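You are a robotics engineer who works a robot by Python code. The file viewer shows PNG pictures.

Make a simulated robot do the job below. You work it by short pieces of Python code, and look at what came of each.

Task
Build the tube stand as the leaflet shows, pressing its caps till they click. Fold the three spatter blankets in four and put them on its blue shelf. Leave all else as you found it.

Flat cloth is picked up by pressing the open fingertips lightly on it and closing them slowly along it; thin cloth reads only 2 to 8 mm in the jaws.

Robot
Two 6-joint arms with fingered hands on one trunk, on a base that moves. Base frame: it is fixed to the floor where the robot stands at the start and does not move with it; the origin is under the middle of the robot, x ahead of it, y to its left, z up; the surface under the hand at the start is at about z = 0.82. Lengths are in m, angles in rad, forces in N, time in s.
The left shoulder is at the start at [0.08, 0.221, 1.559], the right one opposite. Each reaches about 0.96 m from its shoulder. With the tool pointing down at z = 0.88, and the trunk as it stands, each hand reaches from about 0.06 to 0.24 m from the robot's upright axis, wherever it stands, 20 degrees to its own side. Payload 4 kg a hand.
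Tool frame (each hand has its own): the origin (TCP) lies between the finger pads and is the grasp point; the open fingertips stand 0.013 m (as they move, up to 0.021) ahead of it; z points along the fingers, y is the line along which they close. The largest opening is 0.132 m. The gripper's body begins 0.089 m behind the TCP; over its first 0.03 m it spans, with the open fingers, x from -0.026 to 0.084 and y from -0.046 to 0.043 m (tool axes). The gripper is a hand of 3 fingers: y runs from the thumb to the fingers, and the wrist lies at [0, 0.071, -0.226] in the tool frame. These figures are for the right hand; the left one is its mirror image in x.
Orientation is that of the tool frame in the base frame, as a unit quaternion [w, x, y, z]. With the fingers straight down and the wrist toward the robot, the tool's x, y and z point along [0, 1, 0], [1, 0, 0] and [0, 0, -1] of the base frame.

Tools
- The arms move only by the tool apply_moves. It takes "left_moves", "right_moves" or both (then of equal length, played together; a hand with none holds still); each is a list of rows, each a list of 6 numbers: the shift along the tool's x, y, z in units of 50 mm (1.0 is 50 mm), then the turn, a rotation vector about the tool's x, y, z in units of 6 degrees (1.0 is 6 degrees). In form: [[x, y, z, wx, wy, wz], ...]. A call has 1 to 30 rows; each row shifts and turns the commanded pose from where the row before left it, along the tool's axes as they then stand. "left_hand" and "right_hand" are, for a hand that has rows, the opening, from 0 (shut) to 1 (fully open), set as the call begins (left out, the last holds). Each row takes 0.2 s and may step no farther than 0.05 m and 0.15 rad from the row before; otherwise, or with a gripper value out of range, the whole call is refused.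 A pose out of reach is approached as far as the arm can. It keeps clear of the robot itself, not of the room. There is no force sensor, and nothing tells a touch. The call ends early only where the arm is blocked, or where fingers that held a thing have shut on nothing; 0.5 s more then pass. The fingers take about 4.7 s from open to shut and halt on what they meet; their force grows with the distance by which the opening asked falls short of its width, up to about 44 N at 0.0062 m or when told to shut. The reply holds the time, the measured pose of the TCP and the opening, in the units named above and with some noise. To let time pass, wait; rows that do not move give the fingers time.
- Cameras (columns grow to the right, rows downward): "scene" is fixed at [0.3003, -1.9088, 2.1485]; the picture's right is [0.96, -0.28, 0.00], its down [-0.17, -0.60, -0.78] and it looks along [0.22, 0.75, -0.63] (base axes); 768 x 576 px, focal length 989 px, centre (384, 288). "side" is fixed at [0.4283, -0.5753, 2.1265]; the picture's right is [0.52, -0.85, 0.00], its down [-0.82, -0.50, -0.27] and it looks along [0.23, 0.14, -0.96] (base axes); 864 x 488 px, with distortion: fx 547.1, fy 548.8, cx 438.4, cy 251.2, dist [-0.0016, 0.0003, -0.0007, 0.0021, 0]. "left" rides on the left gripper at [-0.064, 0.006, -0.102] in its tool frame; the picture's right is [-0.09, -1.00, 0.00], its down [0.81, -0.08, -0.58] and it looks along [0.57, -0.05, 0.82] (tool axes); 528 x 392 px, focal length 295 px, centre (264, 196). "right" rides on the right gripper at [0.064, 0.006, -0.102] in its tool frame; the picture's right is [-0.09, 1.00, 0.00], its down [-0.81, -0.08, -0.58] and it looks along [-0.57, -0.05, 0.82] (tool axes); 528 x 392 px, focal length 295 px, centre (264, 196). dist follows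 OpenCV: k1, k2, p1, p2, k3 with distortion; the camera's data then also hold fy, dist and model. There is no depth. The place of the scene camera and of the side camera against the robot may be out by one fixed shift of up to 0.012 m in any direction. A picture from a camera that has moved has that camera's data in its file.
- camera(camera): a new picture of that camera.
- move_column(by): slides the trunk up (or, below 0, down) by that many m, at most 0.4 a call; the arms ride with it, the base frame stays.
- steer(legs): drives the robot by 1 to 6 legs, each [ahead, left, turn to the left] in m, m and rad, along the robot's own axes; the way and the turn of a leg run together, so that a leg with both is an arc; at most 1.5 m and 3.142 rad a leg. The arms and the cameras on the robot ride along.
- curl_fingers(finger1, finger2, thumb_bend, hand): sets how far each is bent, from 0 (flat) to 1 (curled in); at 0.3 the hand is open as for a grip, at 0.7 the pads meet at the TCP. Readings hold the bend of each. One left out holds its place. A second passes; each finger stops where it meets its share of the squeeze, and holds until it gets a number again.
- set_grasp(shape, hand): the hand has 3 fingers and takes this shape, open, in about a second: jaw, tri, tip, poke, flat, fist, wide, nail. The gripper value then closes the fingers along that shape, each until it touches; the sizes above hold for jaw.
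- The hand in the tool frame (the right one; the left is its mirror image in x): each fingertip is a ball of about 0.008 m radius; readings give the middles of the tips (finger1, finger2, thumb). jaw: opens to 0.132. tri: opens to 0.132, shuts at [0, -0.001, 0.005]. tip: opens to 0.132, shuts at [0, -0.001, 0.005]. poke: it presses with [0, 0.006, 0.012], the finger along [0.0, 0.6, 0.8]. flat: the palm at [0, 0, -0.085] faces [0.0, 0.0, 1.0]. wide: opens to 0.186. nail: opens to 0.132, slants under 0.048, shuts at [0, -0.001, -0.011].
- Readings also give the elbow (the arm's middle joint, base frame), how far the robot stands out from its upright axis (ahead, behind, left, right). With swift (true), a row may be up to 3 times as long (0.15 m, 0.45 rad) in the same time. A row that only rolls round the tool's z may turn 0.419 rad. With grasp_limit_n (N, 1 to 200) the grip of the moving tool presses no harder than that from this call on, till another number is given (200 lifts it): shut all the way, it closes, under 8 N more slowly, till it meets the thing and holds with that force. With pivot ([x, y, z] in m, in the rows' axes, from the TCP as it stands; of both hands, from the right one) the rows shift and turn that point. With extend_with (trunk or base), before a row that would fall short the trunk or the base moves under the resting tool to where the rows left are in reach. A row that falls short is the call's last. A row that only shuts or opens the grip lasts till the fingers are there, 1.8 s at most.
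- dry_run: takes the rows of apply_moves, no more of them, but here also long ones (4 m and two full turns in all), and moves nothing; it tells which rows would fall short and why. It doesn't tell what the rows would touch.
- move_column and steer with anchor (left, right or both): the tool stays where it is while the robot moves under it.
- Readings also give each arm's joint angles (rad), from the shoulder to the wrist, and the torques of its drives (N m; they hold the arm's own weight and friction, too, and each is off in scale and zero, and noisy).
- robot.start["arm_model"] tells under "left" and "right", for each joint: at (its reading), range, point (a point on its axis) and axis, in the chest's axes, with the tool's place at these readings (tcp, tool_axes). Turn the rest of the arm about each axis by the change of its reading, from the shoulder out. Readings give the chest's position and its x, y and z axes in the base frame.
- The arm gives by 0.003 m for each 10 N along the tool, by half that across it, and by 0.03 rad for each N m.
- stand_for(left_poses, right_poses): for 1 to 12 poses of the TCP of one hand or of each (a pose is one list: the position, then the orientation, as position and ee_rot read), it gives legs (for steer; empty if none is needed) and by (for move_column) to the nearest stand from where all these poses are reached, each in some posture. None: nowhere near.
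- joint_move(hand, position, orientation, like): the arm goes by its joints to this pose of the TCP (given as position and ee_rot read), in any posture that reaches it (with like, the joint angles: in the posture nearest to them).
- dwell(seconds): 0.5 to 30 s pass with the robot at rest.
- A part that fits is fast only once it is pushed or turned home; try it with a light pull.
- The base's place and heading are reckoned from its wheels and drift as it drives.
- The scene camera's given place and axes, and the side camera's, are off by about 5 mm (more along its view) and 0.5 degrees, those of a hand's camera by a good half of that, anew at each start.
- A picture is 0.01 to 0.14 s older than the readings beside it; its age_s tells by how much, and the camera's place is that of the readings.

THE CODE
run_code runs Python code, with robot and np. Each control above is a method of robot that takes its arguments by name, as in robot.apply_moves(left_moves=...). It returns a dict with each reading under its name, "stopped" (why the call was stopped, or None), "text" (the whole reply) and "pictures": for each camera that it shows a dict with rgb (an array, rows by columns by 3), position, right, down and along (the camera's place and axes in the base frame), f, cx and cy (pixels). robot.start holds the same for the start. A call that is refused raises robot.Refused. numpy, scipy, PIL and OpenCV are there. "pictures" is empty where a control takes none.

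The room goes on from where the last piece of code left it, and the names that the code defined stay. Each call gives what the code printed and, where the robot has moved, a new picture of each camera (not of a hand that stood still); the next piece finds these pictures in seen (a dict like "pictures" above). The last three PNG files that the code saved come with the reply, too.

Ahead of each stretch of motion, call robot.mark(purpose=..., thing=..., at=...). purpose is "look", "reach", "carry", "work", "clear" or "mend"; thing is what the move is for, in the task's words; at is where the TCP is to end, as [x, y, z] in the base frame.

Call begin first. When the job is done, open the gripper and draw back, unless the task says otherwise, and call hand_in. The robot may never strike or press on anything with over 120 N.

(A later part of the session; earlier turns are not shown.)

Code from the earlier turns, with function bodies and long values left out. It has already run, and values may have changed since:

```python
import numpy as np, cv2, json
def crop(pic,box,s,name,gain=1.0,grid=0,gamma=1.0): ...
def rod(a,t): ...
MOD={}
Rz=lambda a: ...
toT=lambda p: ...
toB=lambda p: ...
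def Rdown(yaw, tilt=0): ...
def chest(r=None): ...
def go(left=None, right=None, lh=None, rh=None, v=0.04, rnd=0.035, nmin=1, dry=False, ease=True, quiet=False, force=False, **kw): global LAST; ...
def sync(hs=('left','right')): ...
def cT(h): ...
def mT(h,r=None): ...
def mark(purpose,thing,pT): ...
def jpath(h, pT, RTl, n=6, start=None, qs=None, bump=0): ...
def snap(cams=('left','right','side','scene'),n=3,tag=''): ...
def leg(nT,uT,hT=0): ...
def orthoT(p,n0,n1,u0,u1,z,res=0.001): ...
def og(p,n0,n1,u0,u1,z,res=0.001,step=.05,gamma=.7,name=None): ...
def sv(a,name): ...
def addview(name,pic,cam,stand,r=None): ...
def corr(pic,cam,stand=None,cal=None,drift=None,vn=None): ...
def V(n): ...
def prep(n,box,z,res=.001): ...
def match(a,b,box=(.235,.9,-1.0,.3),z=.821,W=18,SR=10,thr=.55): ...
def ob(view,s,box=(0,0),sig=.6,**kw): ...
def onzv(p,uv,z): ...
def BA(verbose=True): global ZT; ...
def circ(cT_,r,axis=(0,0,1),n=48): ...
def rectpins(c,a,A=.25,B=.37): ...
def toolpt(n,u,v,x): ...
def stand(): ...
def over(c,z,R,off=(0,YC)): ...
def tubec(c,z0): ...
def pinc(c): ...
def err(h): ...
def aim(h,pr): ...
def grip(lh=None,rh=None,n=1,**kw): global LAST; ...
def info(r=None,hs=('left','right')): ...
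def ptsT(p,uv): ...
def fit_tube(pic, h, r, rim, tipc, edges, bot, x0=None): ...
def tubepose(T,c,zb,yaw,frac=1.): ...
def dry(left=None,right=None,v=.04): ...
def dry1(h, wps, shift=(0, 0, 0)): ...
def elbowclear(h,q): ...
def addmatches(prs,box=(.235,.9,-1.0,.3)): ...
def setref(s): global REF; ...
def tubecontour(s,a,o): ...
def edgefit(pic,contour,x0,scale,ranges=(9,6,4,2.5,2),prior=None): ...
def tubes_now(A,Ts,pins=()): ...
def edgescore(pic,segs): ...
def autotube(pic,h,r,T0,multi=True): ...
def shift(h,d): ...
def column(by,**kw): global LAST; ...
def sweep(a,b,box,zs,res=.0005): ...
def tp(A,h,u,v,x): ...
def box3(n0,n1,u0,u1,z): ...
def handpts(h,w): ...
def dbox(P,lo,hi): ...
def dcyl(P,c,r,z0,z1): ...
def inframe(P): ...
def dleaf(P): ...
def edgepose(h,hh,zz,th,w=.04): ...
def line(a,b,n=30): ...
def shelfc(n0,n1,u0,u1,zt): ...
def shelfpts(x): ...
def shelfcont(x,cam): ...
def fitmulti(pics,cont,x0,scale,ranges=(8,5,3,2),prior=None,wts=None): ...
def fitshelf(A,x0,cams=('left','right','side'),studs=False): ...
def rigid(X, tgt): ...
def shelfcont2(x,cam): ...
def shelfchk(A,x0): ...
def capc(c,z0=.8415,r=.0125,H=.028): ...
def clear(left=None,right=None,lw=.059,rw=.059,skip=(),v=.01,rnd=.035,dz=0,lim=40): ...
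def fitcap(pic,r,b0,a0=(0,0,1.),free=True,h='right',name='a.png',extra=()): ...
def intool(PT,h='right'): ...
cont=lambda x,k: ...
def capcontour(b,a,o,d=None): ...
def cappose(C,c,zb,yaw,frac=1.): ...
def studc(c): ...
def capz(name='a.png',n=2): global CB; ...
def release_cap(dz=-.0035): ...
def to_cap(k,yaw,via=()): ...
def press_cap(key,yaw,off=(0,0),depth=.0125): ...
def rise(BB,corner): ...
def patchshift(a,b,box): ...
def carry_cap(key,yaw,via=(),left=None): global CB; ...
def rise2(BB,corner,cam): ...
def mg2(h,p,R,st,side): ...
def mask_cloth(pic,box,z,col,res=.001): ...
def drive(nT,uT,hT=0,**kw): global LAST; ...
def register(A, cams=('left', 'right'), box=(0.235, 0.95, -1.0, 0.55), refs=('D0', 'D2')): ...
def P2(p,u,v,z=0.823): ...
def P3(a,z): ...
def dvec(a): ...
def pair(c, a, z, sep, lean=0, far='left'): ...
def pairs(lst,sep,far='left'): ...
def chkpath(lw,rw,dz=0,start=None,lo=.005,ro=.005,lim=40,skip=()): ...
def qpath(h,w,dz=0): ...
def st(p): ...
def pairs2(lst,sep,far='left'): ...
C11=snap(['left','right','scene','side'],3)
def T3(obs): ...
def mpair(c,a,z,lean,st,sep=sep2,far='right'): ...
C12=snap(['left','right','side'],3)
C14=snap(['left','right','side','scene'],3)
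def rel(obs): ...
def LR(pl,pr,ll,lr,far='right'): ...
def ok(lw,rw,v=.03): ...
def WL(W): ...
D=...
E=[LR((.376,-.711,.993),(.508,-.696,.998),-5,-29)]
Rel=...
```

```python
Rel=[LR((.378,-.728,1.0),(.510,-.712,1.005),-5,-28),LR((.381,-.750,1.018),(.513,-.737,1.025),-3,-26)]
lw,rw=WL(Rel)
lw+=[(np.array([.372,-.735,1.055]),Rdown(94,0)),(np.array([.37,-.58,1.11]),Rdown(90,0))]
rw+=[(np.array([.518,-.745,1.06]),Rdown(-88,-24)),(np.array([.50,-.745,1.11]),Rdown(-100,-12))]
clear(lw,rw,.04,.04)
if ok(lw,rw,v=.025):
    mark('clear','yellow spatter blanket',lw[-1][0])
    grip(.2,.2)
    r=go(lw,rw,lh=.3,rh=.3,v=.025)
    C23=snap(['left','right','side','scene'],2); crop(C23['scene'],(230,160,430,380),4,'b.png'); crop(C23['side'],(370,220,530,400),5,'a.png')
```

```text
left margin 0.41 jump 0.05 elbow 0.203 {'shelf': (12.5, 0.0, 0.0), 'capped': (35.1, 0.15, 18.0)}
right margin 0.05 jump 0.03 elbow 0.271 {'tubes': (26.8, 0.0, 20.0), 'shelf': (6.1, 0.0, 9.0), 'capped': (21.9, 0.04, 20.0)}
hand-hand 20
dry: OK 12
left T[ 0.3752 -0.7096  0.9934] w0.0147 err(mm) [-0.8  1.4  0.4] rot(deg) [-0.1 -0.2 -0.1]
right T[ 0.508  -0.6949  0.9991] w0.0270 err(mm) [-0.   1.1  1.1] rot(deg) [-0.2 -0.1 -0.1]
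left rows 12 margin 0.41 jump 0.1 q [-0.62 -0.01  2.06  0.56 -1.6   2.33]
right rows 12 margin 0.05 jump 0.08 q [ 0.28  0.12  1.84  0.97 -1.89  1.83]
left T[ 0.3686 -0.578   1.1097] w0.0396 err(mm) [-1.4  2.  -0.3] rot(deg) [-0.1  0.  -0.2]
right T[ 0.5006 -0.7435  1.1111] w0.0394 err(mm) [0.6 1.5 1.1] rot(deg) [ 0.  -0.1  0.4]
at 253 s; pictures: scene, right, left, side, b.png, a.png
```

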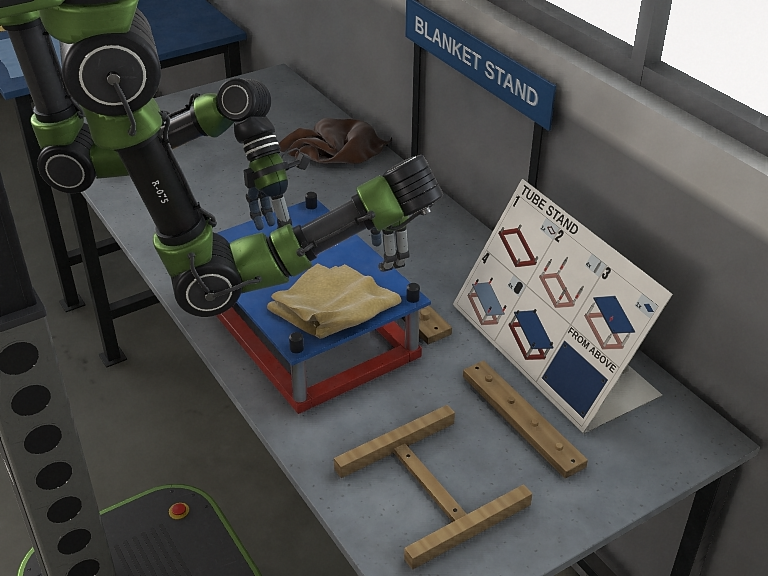

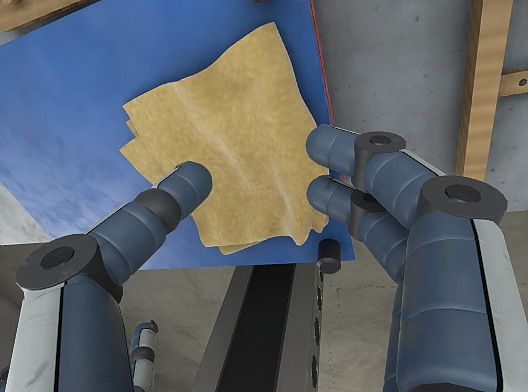

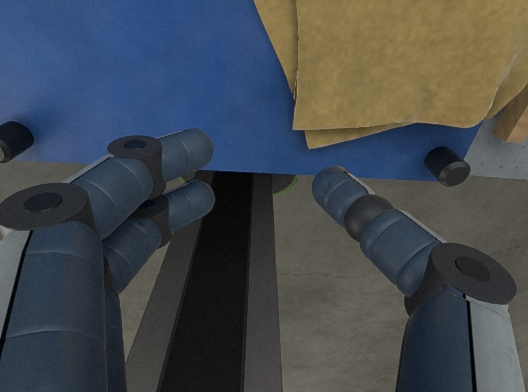

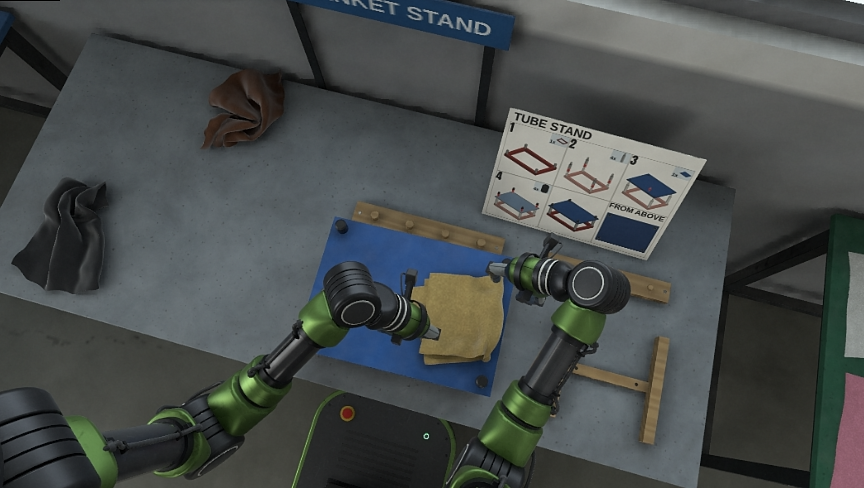

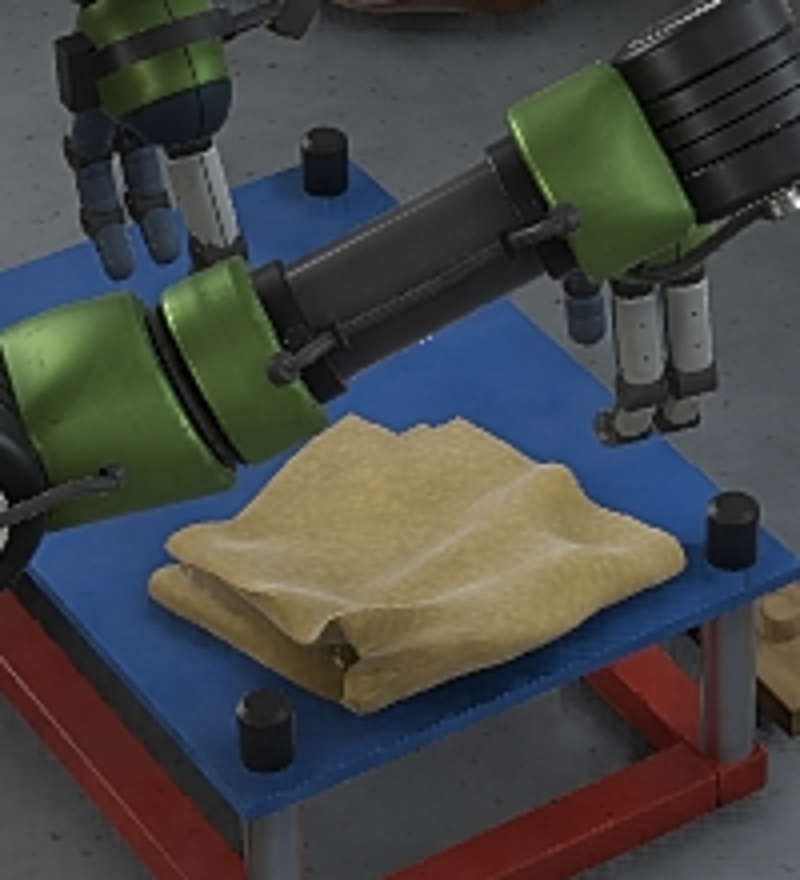

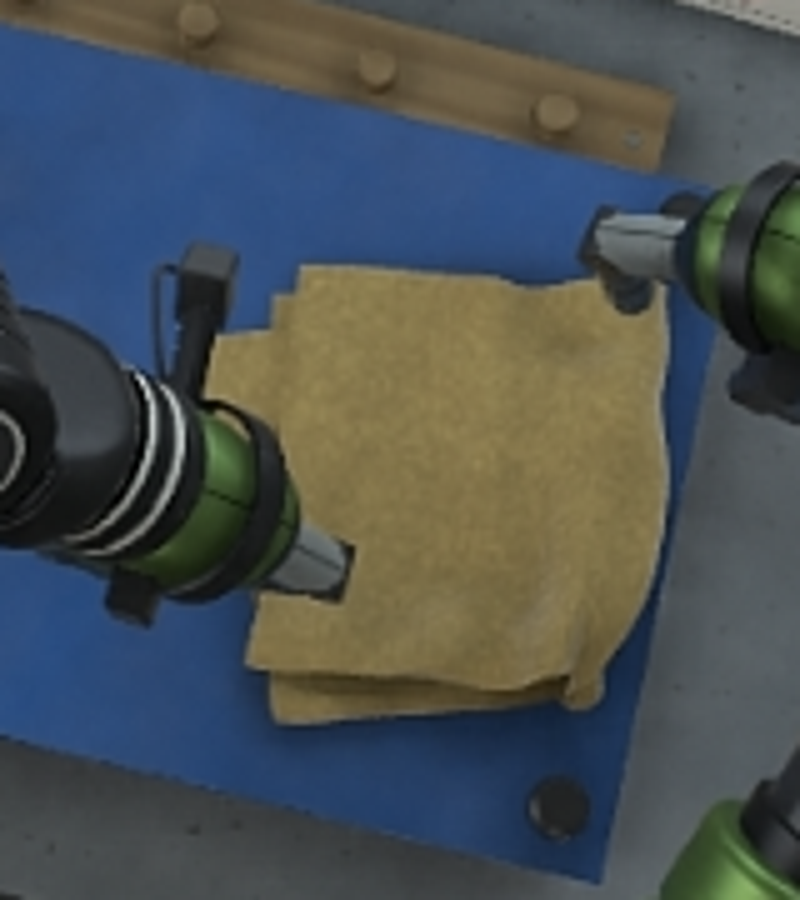

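```python
G0=snap(['side','scene'],8)
S=corr(G0['side'],'side'); Sc=corr(G0['scene'],'scene')
og(S,.22,.62,.13,.50,.835,res=.0004,gamma=.45,name='a.png')
og(S,.66,1.0,-.14,.18,.84,res=.0004,gamma=.5,name='b.png')
crop(G0['scene'],(265,100,405,180),7,'c.png',.6)
```

```text
at 253 s; pictures: a.png, b.png, c.png
```

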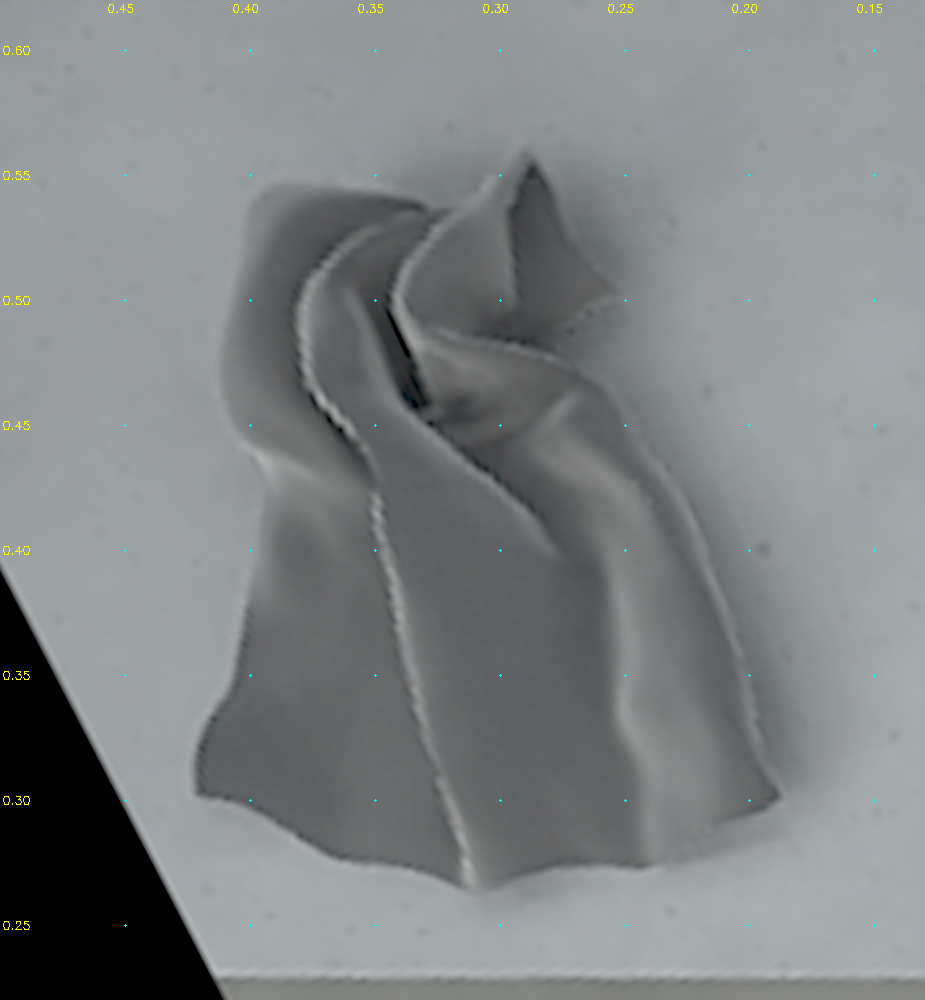

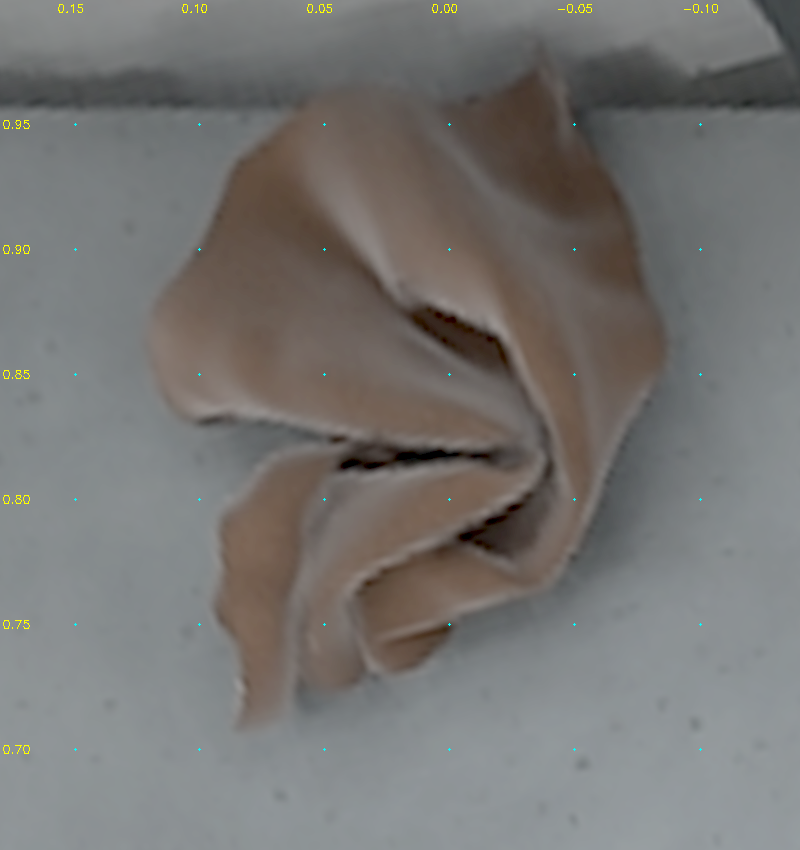

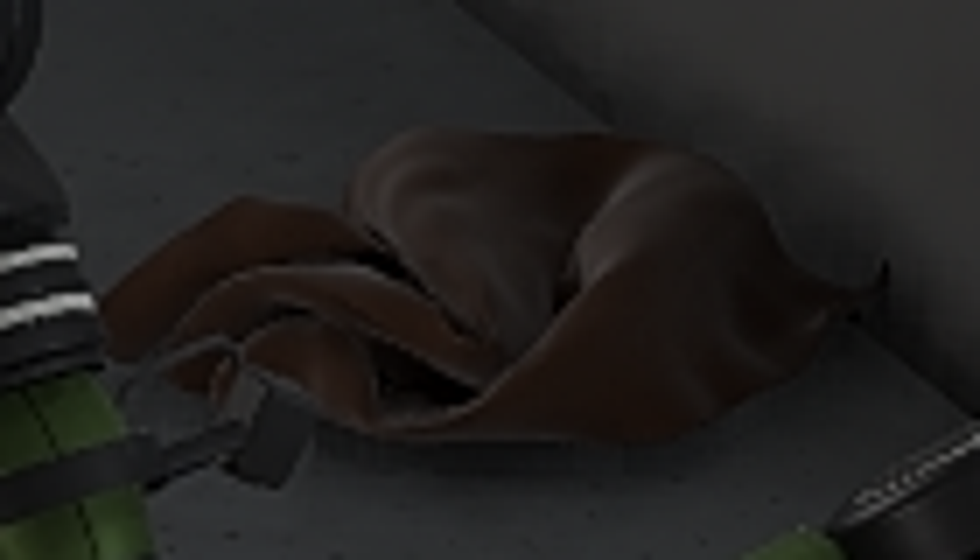

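```python
def bright(pic,box,s,name,g=.5,gain=1.):
    x0,y0,x1,y1=box; a=pic['rgb'][y0:y1,x0:x1].astype(float)/255
    a=np.clip((a*gain)**g,0,1); import cv2
    a=cv2.resize((a*255).astype(np.uint8),None,fx=s,fy=s,interpolation=cv2.INTER_CUBIC)
    if name: sv(a,name)
    return a
bright(C14['right'],(30,180,270,350),4,'a.png',.5,1.3)
bright(C11['left'],(0,0,200,200),4,'b.png',.5,2)
bright(C11['scene'],(70,100,200,185),7,'c.png',.55,1.6);
```

```text
at 253 s; pictures: a.png, b.png, c.png
```

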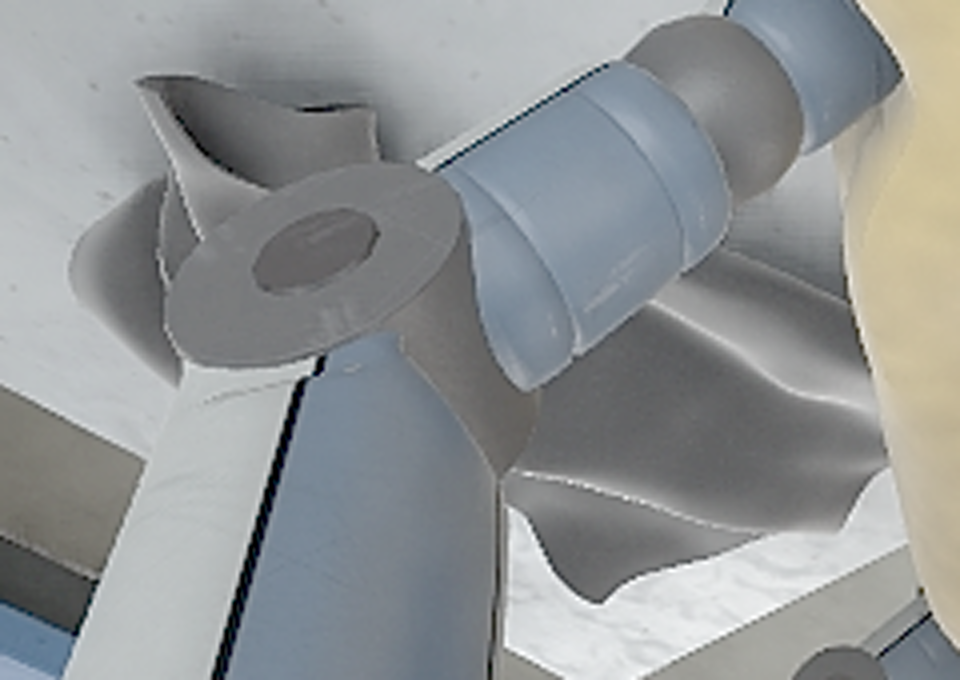

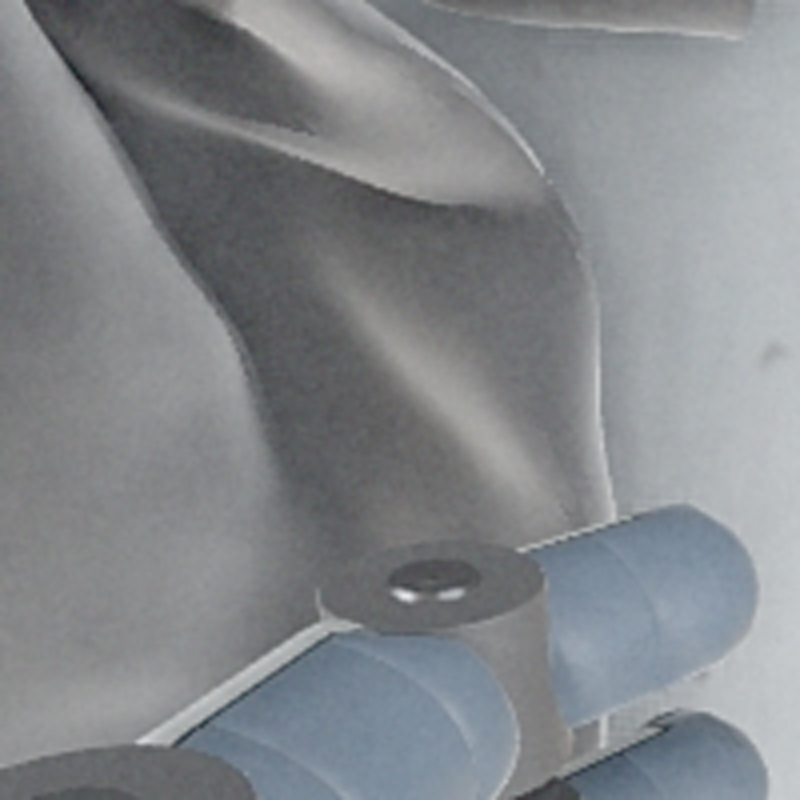

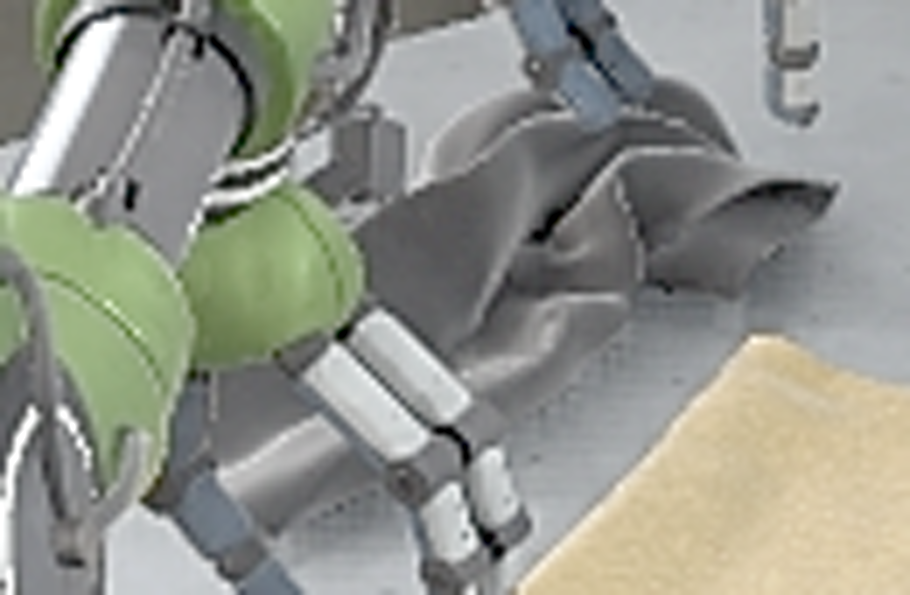

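```python
def Rh(yaw,tilt=0,fw=0):
    # Rdown with an extra lean of the fingers toward +n by fw degrees
    return rod([0,1,0],-np.radians(fw))@Rdown(yaw,tilt)
print(Rh(90,0,20)[:,2], MOD['left']['rng'].round(2).tolist())
for st_ in [(-.02,.1,0,1.585),(-.08,.1,0,1.585),(-.14,.1,0,1.585)]:
    print(st_)
    for yaw in (60,90,120,140):
        row=[]
        for pl,pr,fw in [((.32,.40,.835),(.32,.21,.835),0),((.36,.26,1.21),(.36,-.06,1.21),0),((.36,.26,1.21),(.36,-.06,1.21),20),((.58,.26,1.02),(.58,-.06,1.02),0),((.40,.26,.845),(.40,-.06,.845),0)]:
            row.append('%5.2f/%5.2f'%(mg2('left',pl,Rh(yaw,0,fw),st_,1),mg2('right',pr,Rh(-yaw,0,fw),st_,1)))
        print('  ',yaw,' '.join(row))
```

```text
[ 0.342   0.     -0.9397] [[-1.87, 1.87], [-1.15, 2.16], [0.03, 2.57], [-2.86, 2.86], [-2.01, 2.01], [-3.0, 3.0]]
(-0.02, 0.1, 0, 1.585)
   60  0.19/ 0.74 -0.45/-0.45 -0.25/-0.25  0.09/ 0.09  0.37/ 0.37
   90  0.38/ 0.66 -0.18/-0.18 -0.01/-0.01  0.35/ 0.35  0.65/ 0.65
   120  0.67/ 0.17  0.08/ 0.08 -0.06/-0.06  0.65/ 0.65  0.86/ 0.86
   140  0.46/-1.00  0.03/ 0.03 -0.08/-0.08  0.58/ 0.58  0.62/ 0.62
(-0.08, 0.1, 0, 1.585)
   60  0.23/ 0.51 -0.43/-0.43 -0.24/-0.24  0.24/ 0.24  0.42/ 0.42
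   90  0.44/ 0.69 -0.15/-0.15  0.09/ 0.09  0.45/ 0.45  0.68/ 0.68
   120  0.73/ 0.39  0.09/ 0.09  0.08/ 0.08  0.72/ 0.72  0.85/ 0.85
   140  0.89/-1.00  0.19/ 0.19  0.05/ 0.05  0.62/ 0.62  0.62/ 0.62
(-0.14, 0.1, 0, 1.585)
   60  0.31/-1.00 -0.39/-0.39 -0.22/-0.22 -1.00/-1.00  0.18/ 0.18
   90  0.50/ 0.42 -0.11/-0.11  0.11/ 0.11 -1.00/-1.00  0.50/ 0.50
   120  0.79/ 0.39  0.13/ 0.13  0.24/ 0.24  0.47/ 0.47  0.69/ 0.69
   140  0.84/-1.00  0.26/ 0.26  0.20/ 0.20  0.61/ 0.61  0.59/ 0.59
at 253 s; pictures: none, as the robot has not moved
```

```python
Sc=corr(C12['side'],'side')
Sc=corr(C14['scene'],'scene'); 
print('leg foot',P2(Sc,112,360,0.0),P2(Sc,103,361,0.0),P2(Sc,125,358,0))
crop(C14['scene'],(0,280,260,576),3,'a.png',1.6)
S=corr(C14['side'],'side')
for px in [(298,380),(170,345),(150,370),(290,450)]: print(P2(S,*px,.30))
for px in [(170,420),(100,350),(0,395),(20,535),(150,490)]: print('sc',P2(Sc,*px,.30))
```

```text
leg foot [0.2718 0.4876 0.    ] [0.2461 0.4984 0.    ] [0.31   0.4743 0.    ]
[ 0.2138 -0.2118  0.3   ]
[0.2098 0.2355 0.3   ]
[0.1173 0.2675 0.3   ]
[ 0.0041 -0.2572  0.3   ]
sc [ 0.2427 -0.1434  0.3   ]
sc [0.1851 0.2074 0.3   ]
sc [-0.0972  0.1795  0.3   ]
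sc [-0.1863 -0.2946  0.3   ]
sc [ 0.1122 -0.3304  0.3   ]
at 253 s; pictures: a.png
```

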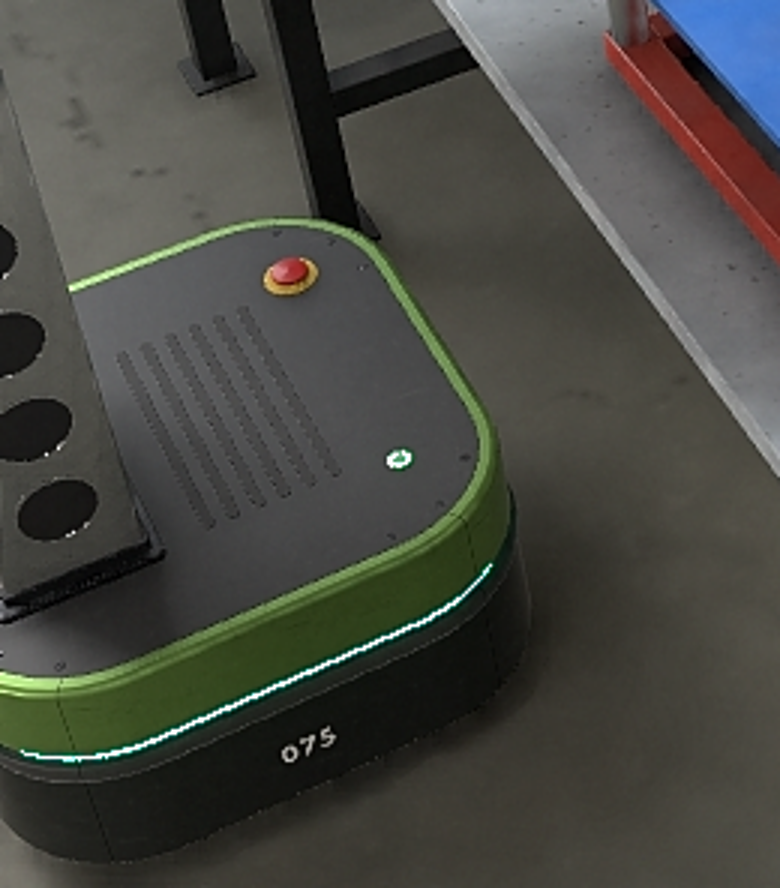

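```python
mark('reach','gray spatter blanket',(.32,.40,.84))
drive(-.06,.145,0)
lw=[(np.array([.35,.28,1.06]),Rdown(110)),(np.array([.32,.40,.95]),Rdown(128))]
rw=[(np.array([.39,.08,1.06]),Rdown(-115,4)),(np.array([.315,.20,.95]),Rdown(-125))]
clear(lw,rw,.04,.04)
if ok(lw,rw,v=.04):
    r=go(lw,rw)
    G1=snap(['left','right','side','scene'],4)
    bright(G1['left'],(0,0,528,392),2,'a.png',.55,1.8); bright(G1['right'],(0,0,528,392),2,'b.png',.6,1.2)
```

```text
left T[0.311  0.08   1.1098] w0.0396 err(mm) [0. 0. 0.] rot(deg) [0. 0. 0.]
right T[ 0.4452 -0.0838  1.1109] w0.0394 err(mm) [0. 0. 0.] rot(deg) [0. 0. 0.]
[-0.0545  0.1274  0.0185  1.5859]
left margin 0.41 jump 0.03 elbow 0.135 {}
right margin 0.12 jump 0.04 elbow 0.192 {}
hand-hand 86
dry: OK 11
left rows 11 margin 0.41 jump 0.12 q [ 0.37 -0.27  1.83  0.68 -1.39  1.78]
right rows 11 margin 0.12 jump 0.13 q [-0.74 -0.1   1.69  0.17 -0.9   2.88]
left T[0.3194 0.4013 0.9498] w0.0396 err(mm) [-0.6  1.3 -0.2] rot(deg) [-0.   0.1 -0. ]
right T[0.3146 0.2005 0.95  ] w0.0395 err(mm) [-0.4  0.5  0. ] rot(deg) [-0.2 -0.2 -0.1]
at 260 s; pictures: scene, right, left, side, a.png, b.png
```

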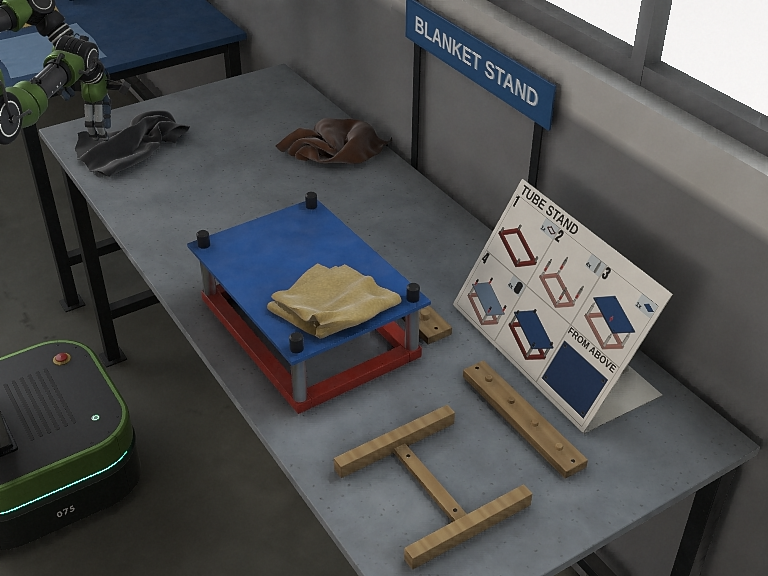

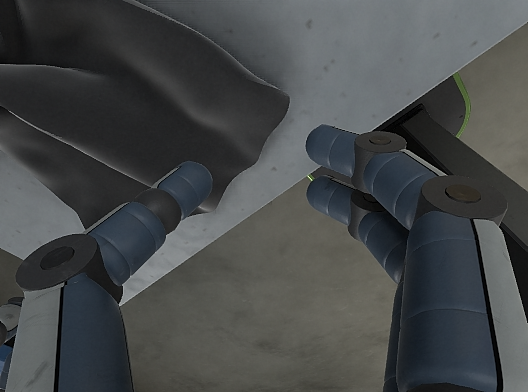

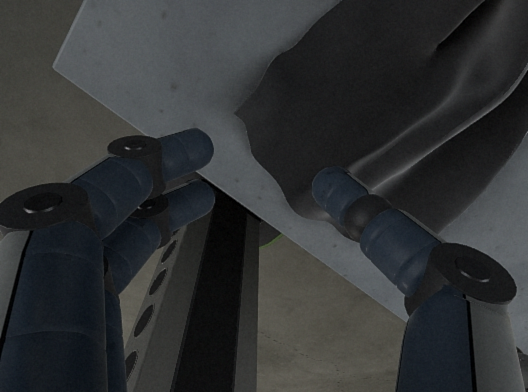

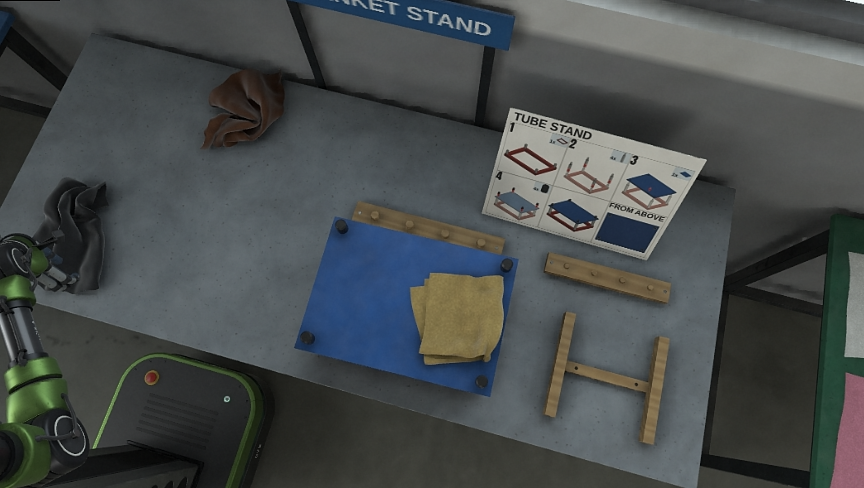

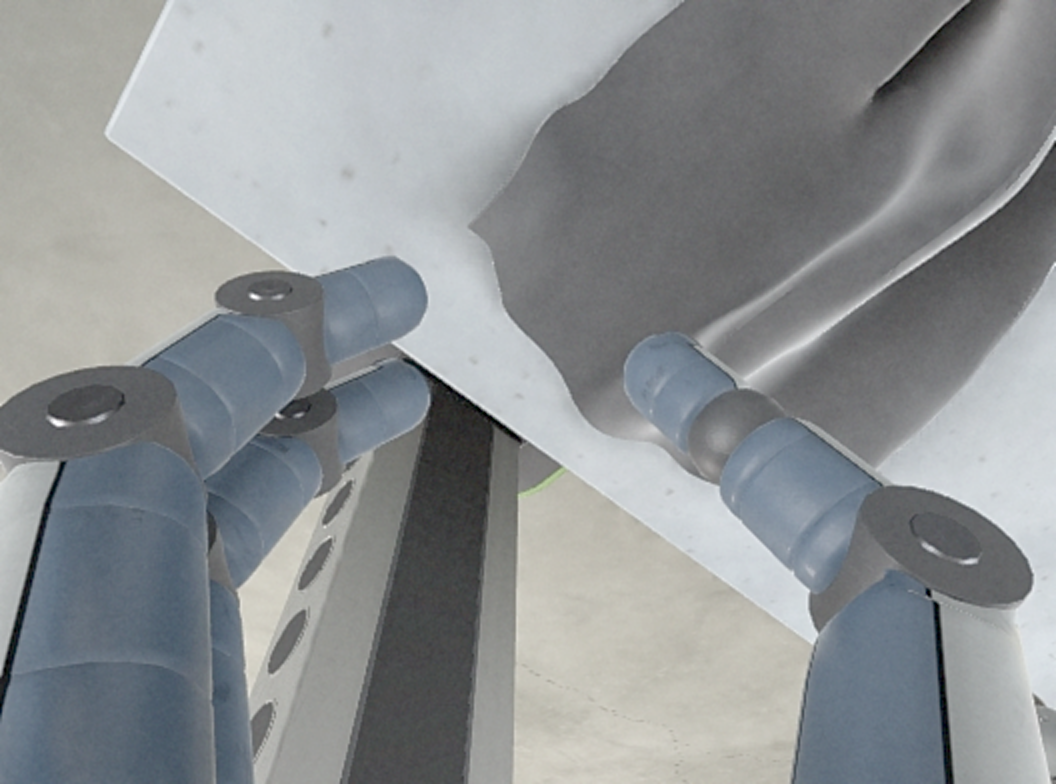

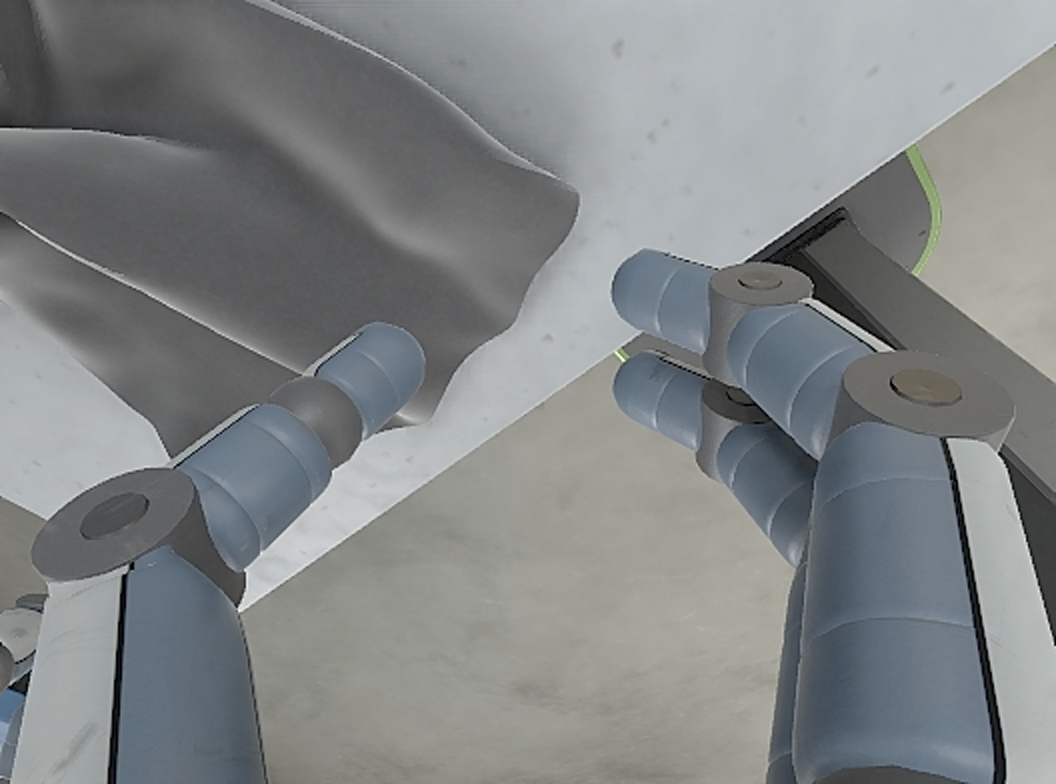

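```python
print(register(G1))
L=corr(G1['left'],'left'); Rr=corr(G1['right'],'right'); S=corr(G0['side'],'side'); Sc=corr(G1['scene'],'scene')
print(T3([(L,235,113.5),(S,11.5,263)]), T3([(L,235,113.5),(Rr,86,230)]))
for z in(.825,.835): print(z,P2(L,235,113.5,z))
a=og(L,.2,.5,.15,.6,.827,res=.0005,gamma=.5,name='a.png')
```

```text
18 true-told (mm) [-0.3  4.1] rot deg -0.70 at [0.3411 0.2167] inl 1.0
(array([-0.0003,  0.0041, -0.0123]), array([0.3411, 0.2167]))
(array([0.3022, 0.4108, 0.8483]), array([0.8, 0.8])) (array([0.3154, 0.4094, 0.8446]), array([14.6, 14.6]))
0.825 [0.2938 0.4071 0.825 ]
0.835 [0.297  0.4088 0.835 ]
at 260 s; pictures: a.png
```

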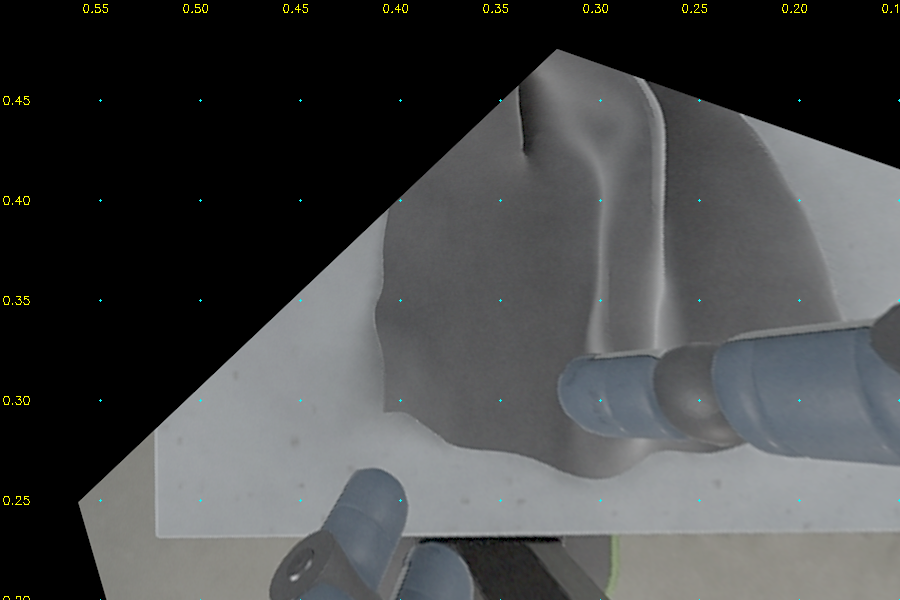

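```python
DR=[np.array([-0.0003,0.0041,-0.0123]),np.array([0.3411,0.2167])]
def fx(pic,cam):
    # a fixed camera's picture, put into the present odometry frame
    q=corr(pic,cam); x,c=DR; Rm=Rz(-x[2]); p=toT(q['position']); c3=np.r_[c,0]
    q['position']=toB(Rm@(p-c3-np.r_[x[:2],0])+c3)
    for k in('right','down','along'): q[k]=Rm@q[k]
    return q
def cams(C): return tuple((corr(C[k],k) if k in('left','right') else fx(C[k],k)) if k in C else None for k in('left','right','side','scene'))
print(T3([(L,235,113.5),(fx(G0['side'],'side'),11.5,263)]))
RLg=Rdown(127)
r=go(left=[(np.array([.3076,.397,.88]),RLg)],v=.03)
G2=snap(['left'],4); L2=corr(G2['left'],'left'); bright(G2['left'],(100,0,428,260),3,'a.png',.55,1.8);
```

```text
(array([0.3005, 0.4101, 0.8436]), array([0.6, 0.6]))
left rows 4 margin 0.65 jump 0.07 q [ 0.37 -0.26  1.62  0.71 -1.25  1.63]
left T[0.3071 0.3973 0.8798] w0.0396 err(mm) [-0.5  0.3 -0.2] rot(deg) [ 0.  -0.1  0.1]
at 262 s; pictures: scene, left, side, a.png
```

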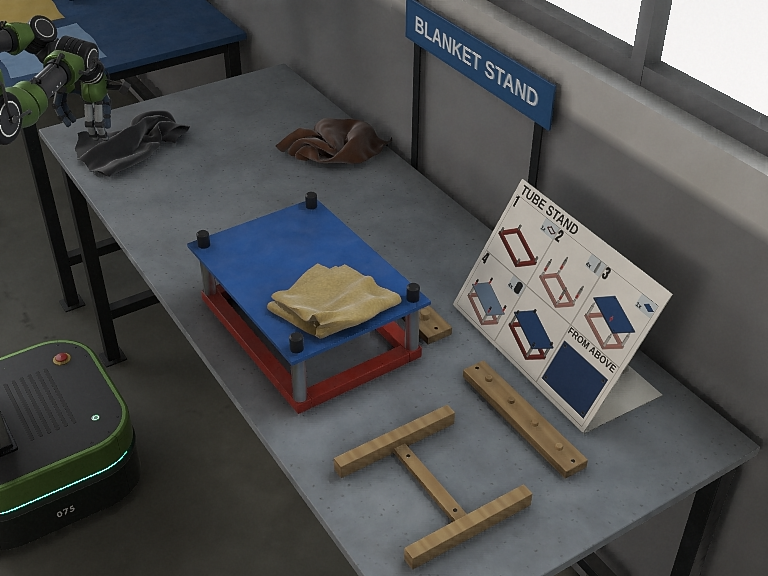

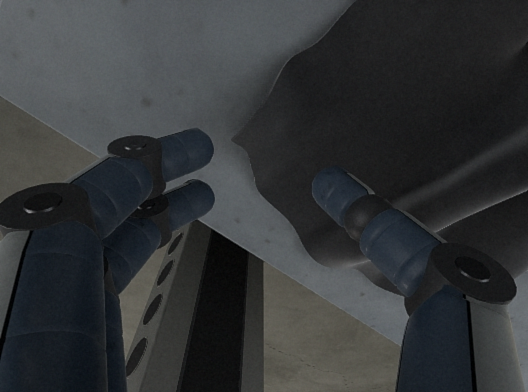

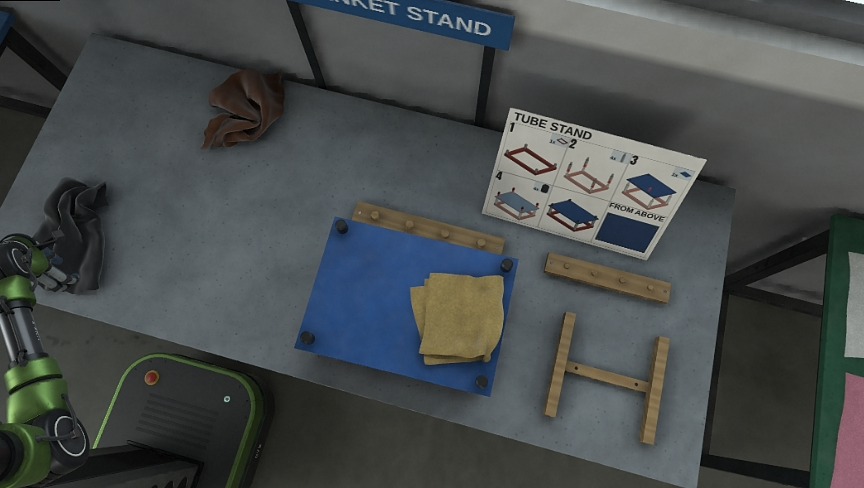

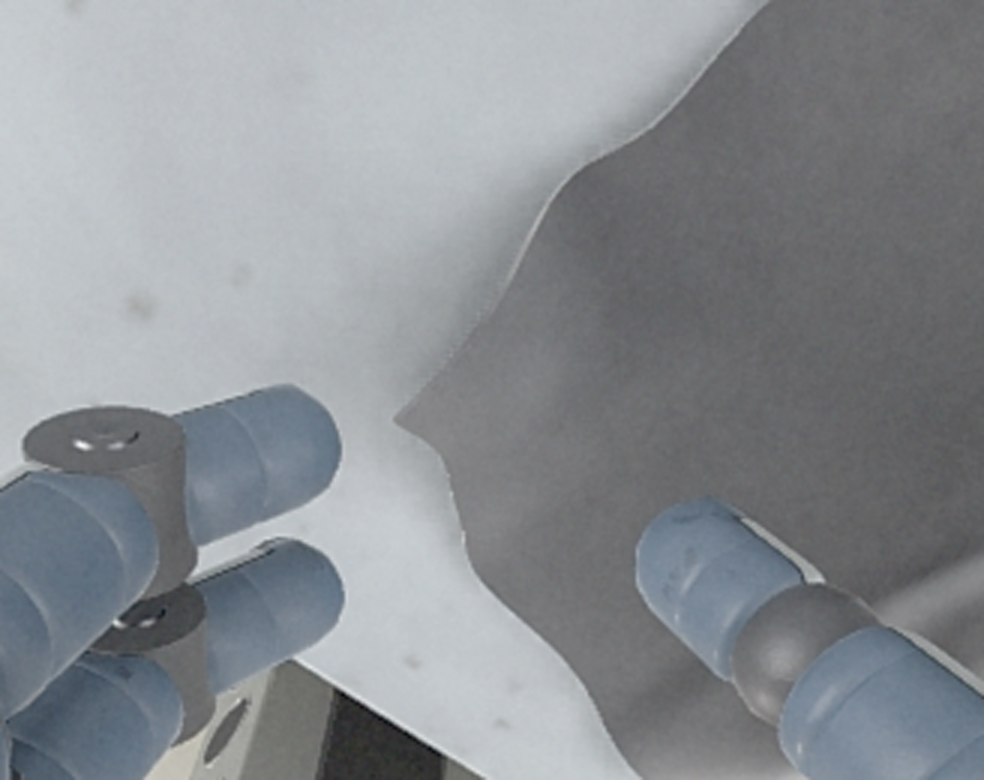

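```python
tip,e=T3([(L,235,113.5),(L2,231.3,140),(fx(G0['side'],'side'),11.5,263)]); print(tip,e, T3([(L,235,113.5),(L2,231.3,140)]))
out=dvec(127); pG=tip[:2]-.0155*out
mark('work','gray spatter blanket',P3(pG,.834))
r=go(left=[(P3(pG,.86),RLg),(P3(pG,.8335),RLg)],v=.018)
G3=snap(['left'],2); bright(G3['left'],(100,0,428,260),3,'a.png',.55,1.8);
```

```text
[0.3001 0.4105 0.8435] [0.4 1.  1.1] (array([0.2998, 0.4108, 0.8442]), array([0.5, 0.5]))
left rows 4 margin 0.78 jump 0.07 q [ 0.37 -0.2   1.43  0.75 -1.14  1.53]
left T[0.3091 0.3989 0.8347] w0.0398 err(mm) [-0.4  0.8  1.2] rot(deg) [ 0.2 -0.2  0.1]
at 263 s; pictures: scene, left, side, a.png
```

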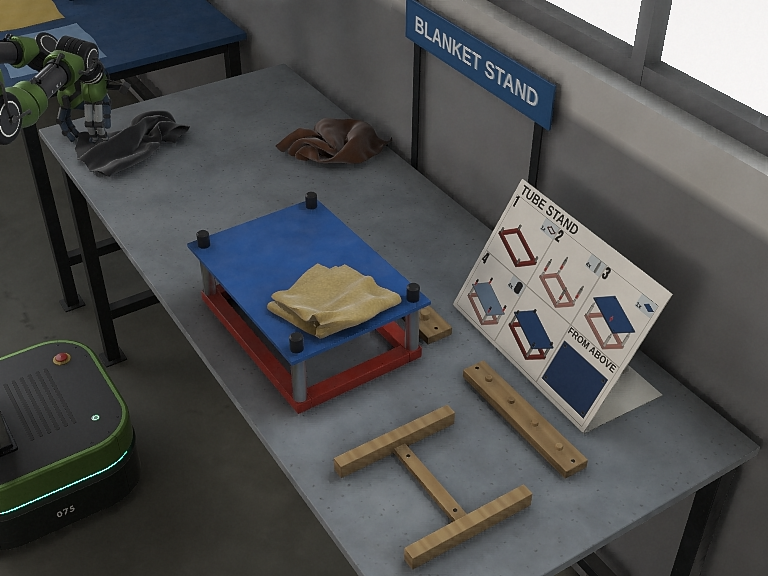

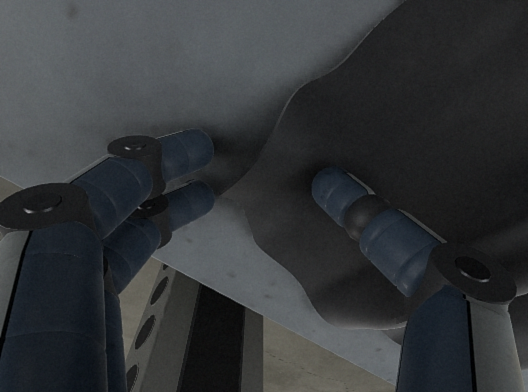

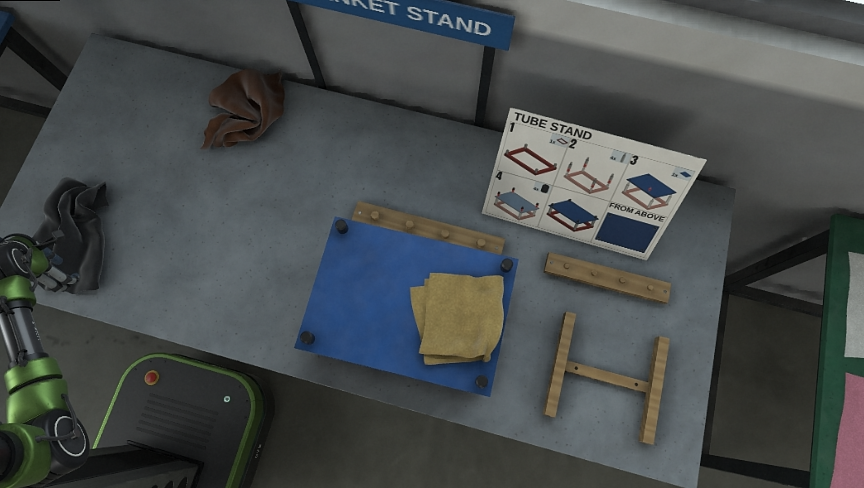

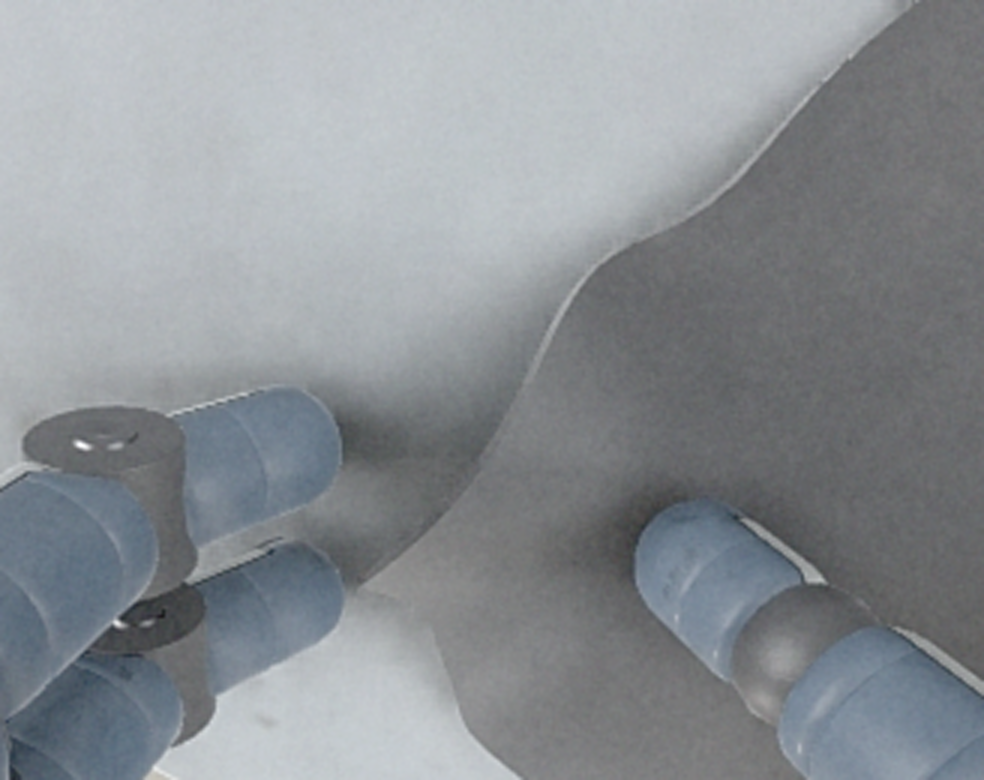

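```python
r=grip(lh=0,n=1)
if r['left_gripper_width']>.006: r=grip(lh=0,n=1)
G3=snap(['left'],2); bright(G3['left'],(100,40,428,300),3,'a.png',.55,1.8); print(r['left_fingertips'])
```

```text
left T[0.3094 0.3991 0.8338] w0.0000 err(mm) [-0.1  1.   0.3] rot(deg) [ 0.  -0.2  0.1]
[[-0.0124, 0.0016, 0.0039], [0.0115, 0.0018, 0.005], [-0.0003, -0.0066, 0.0034]]
at 266 s; pictures: scene, left, side, a.png
```

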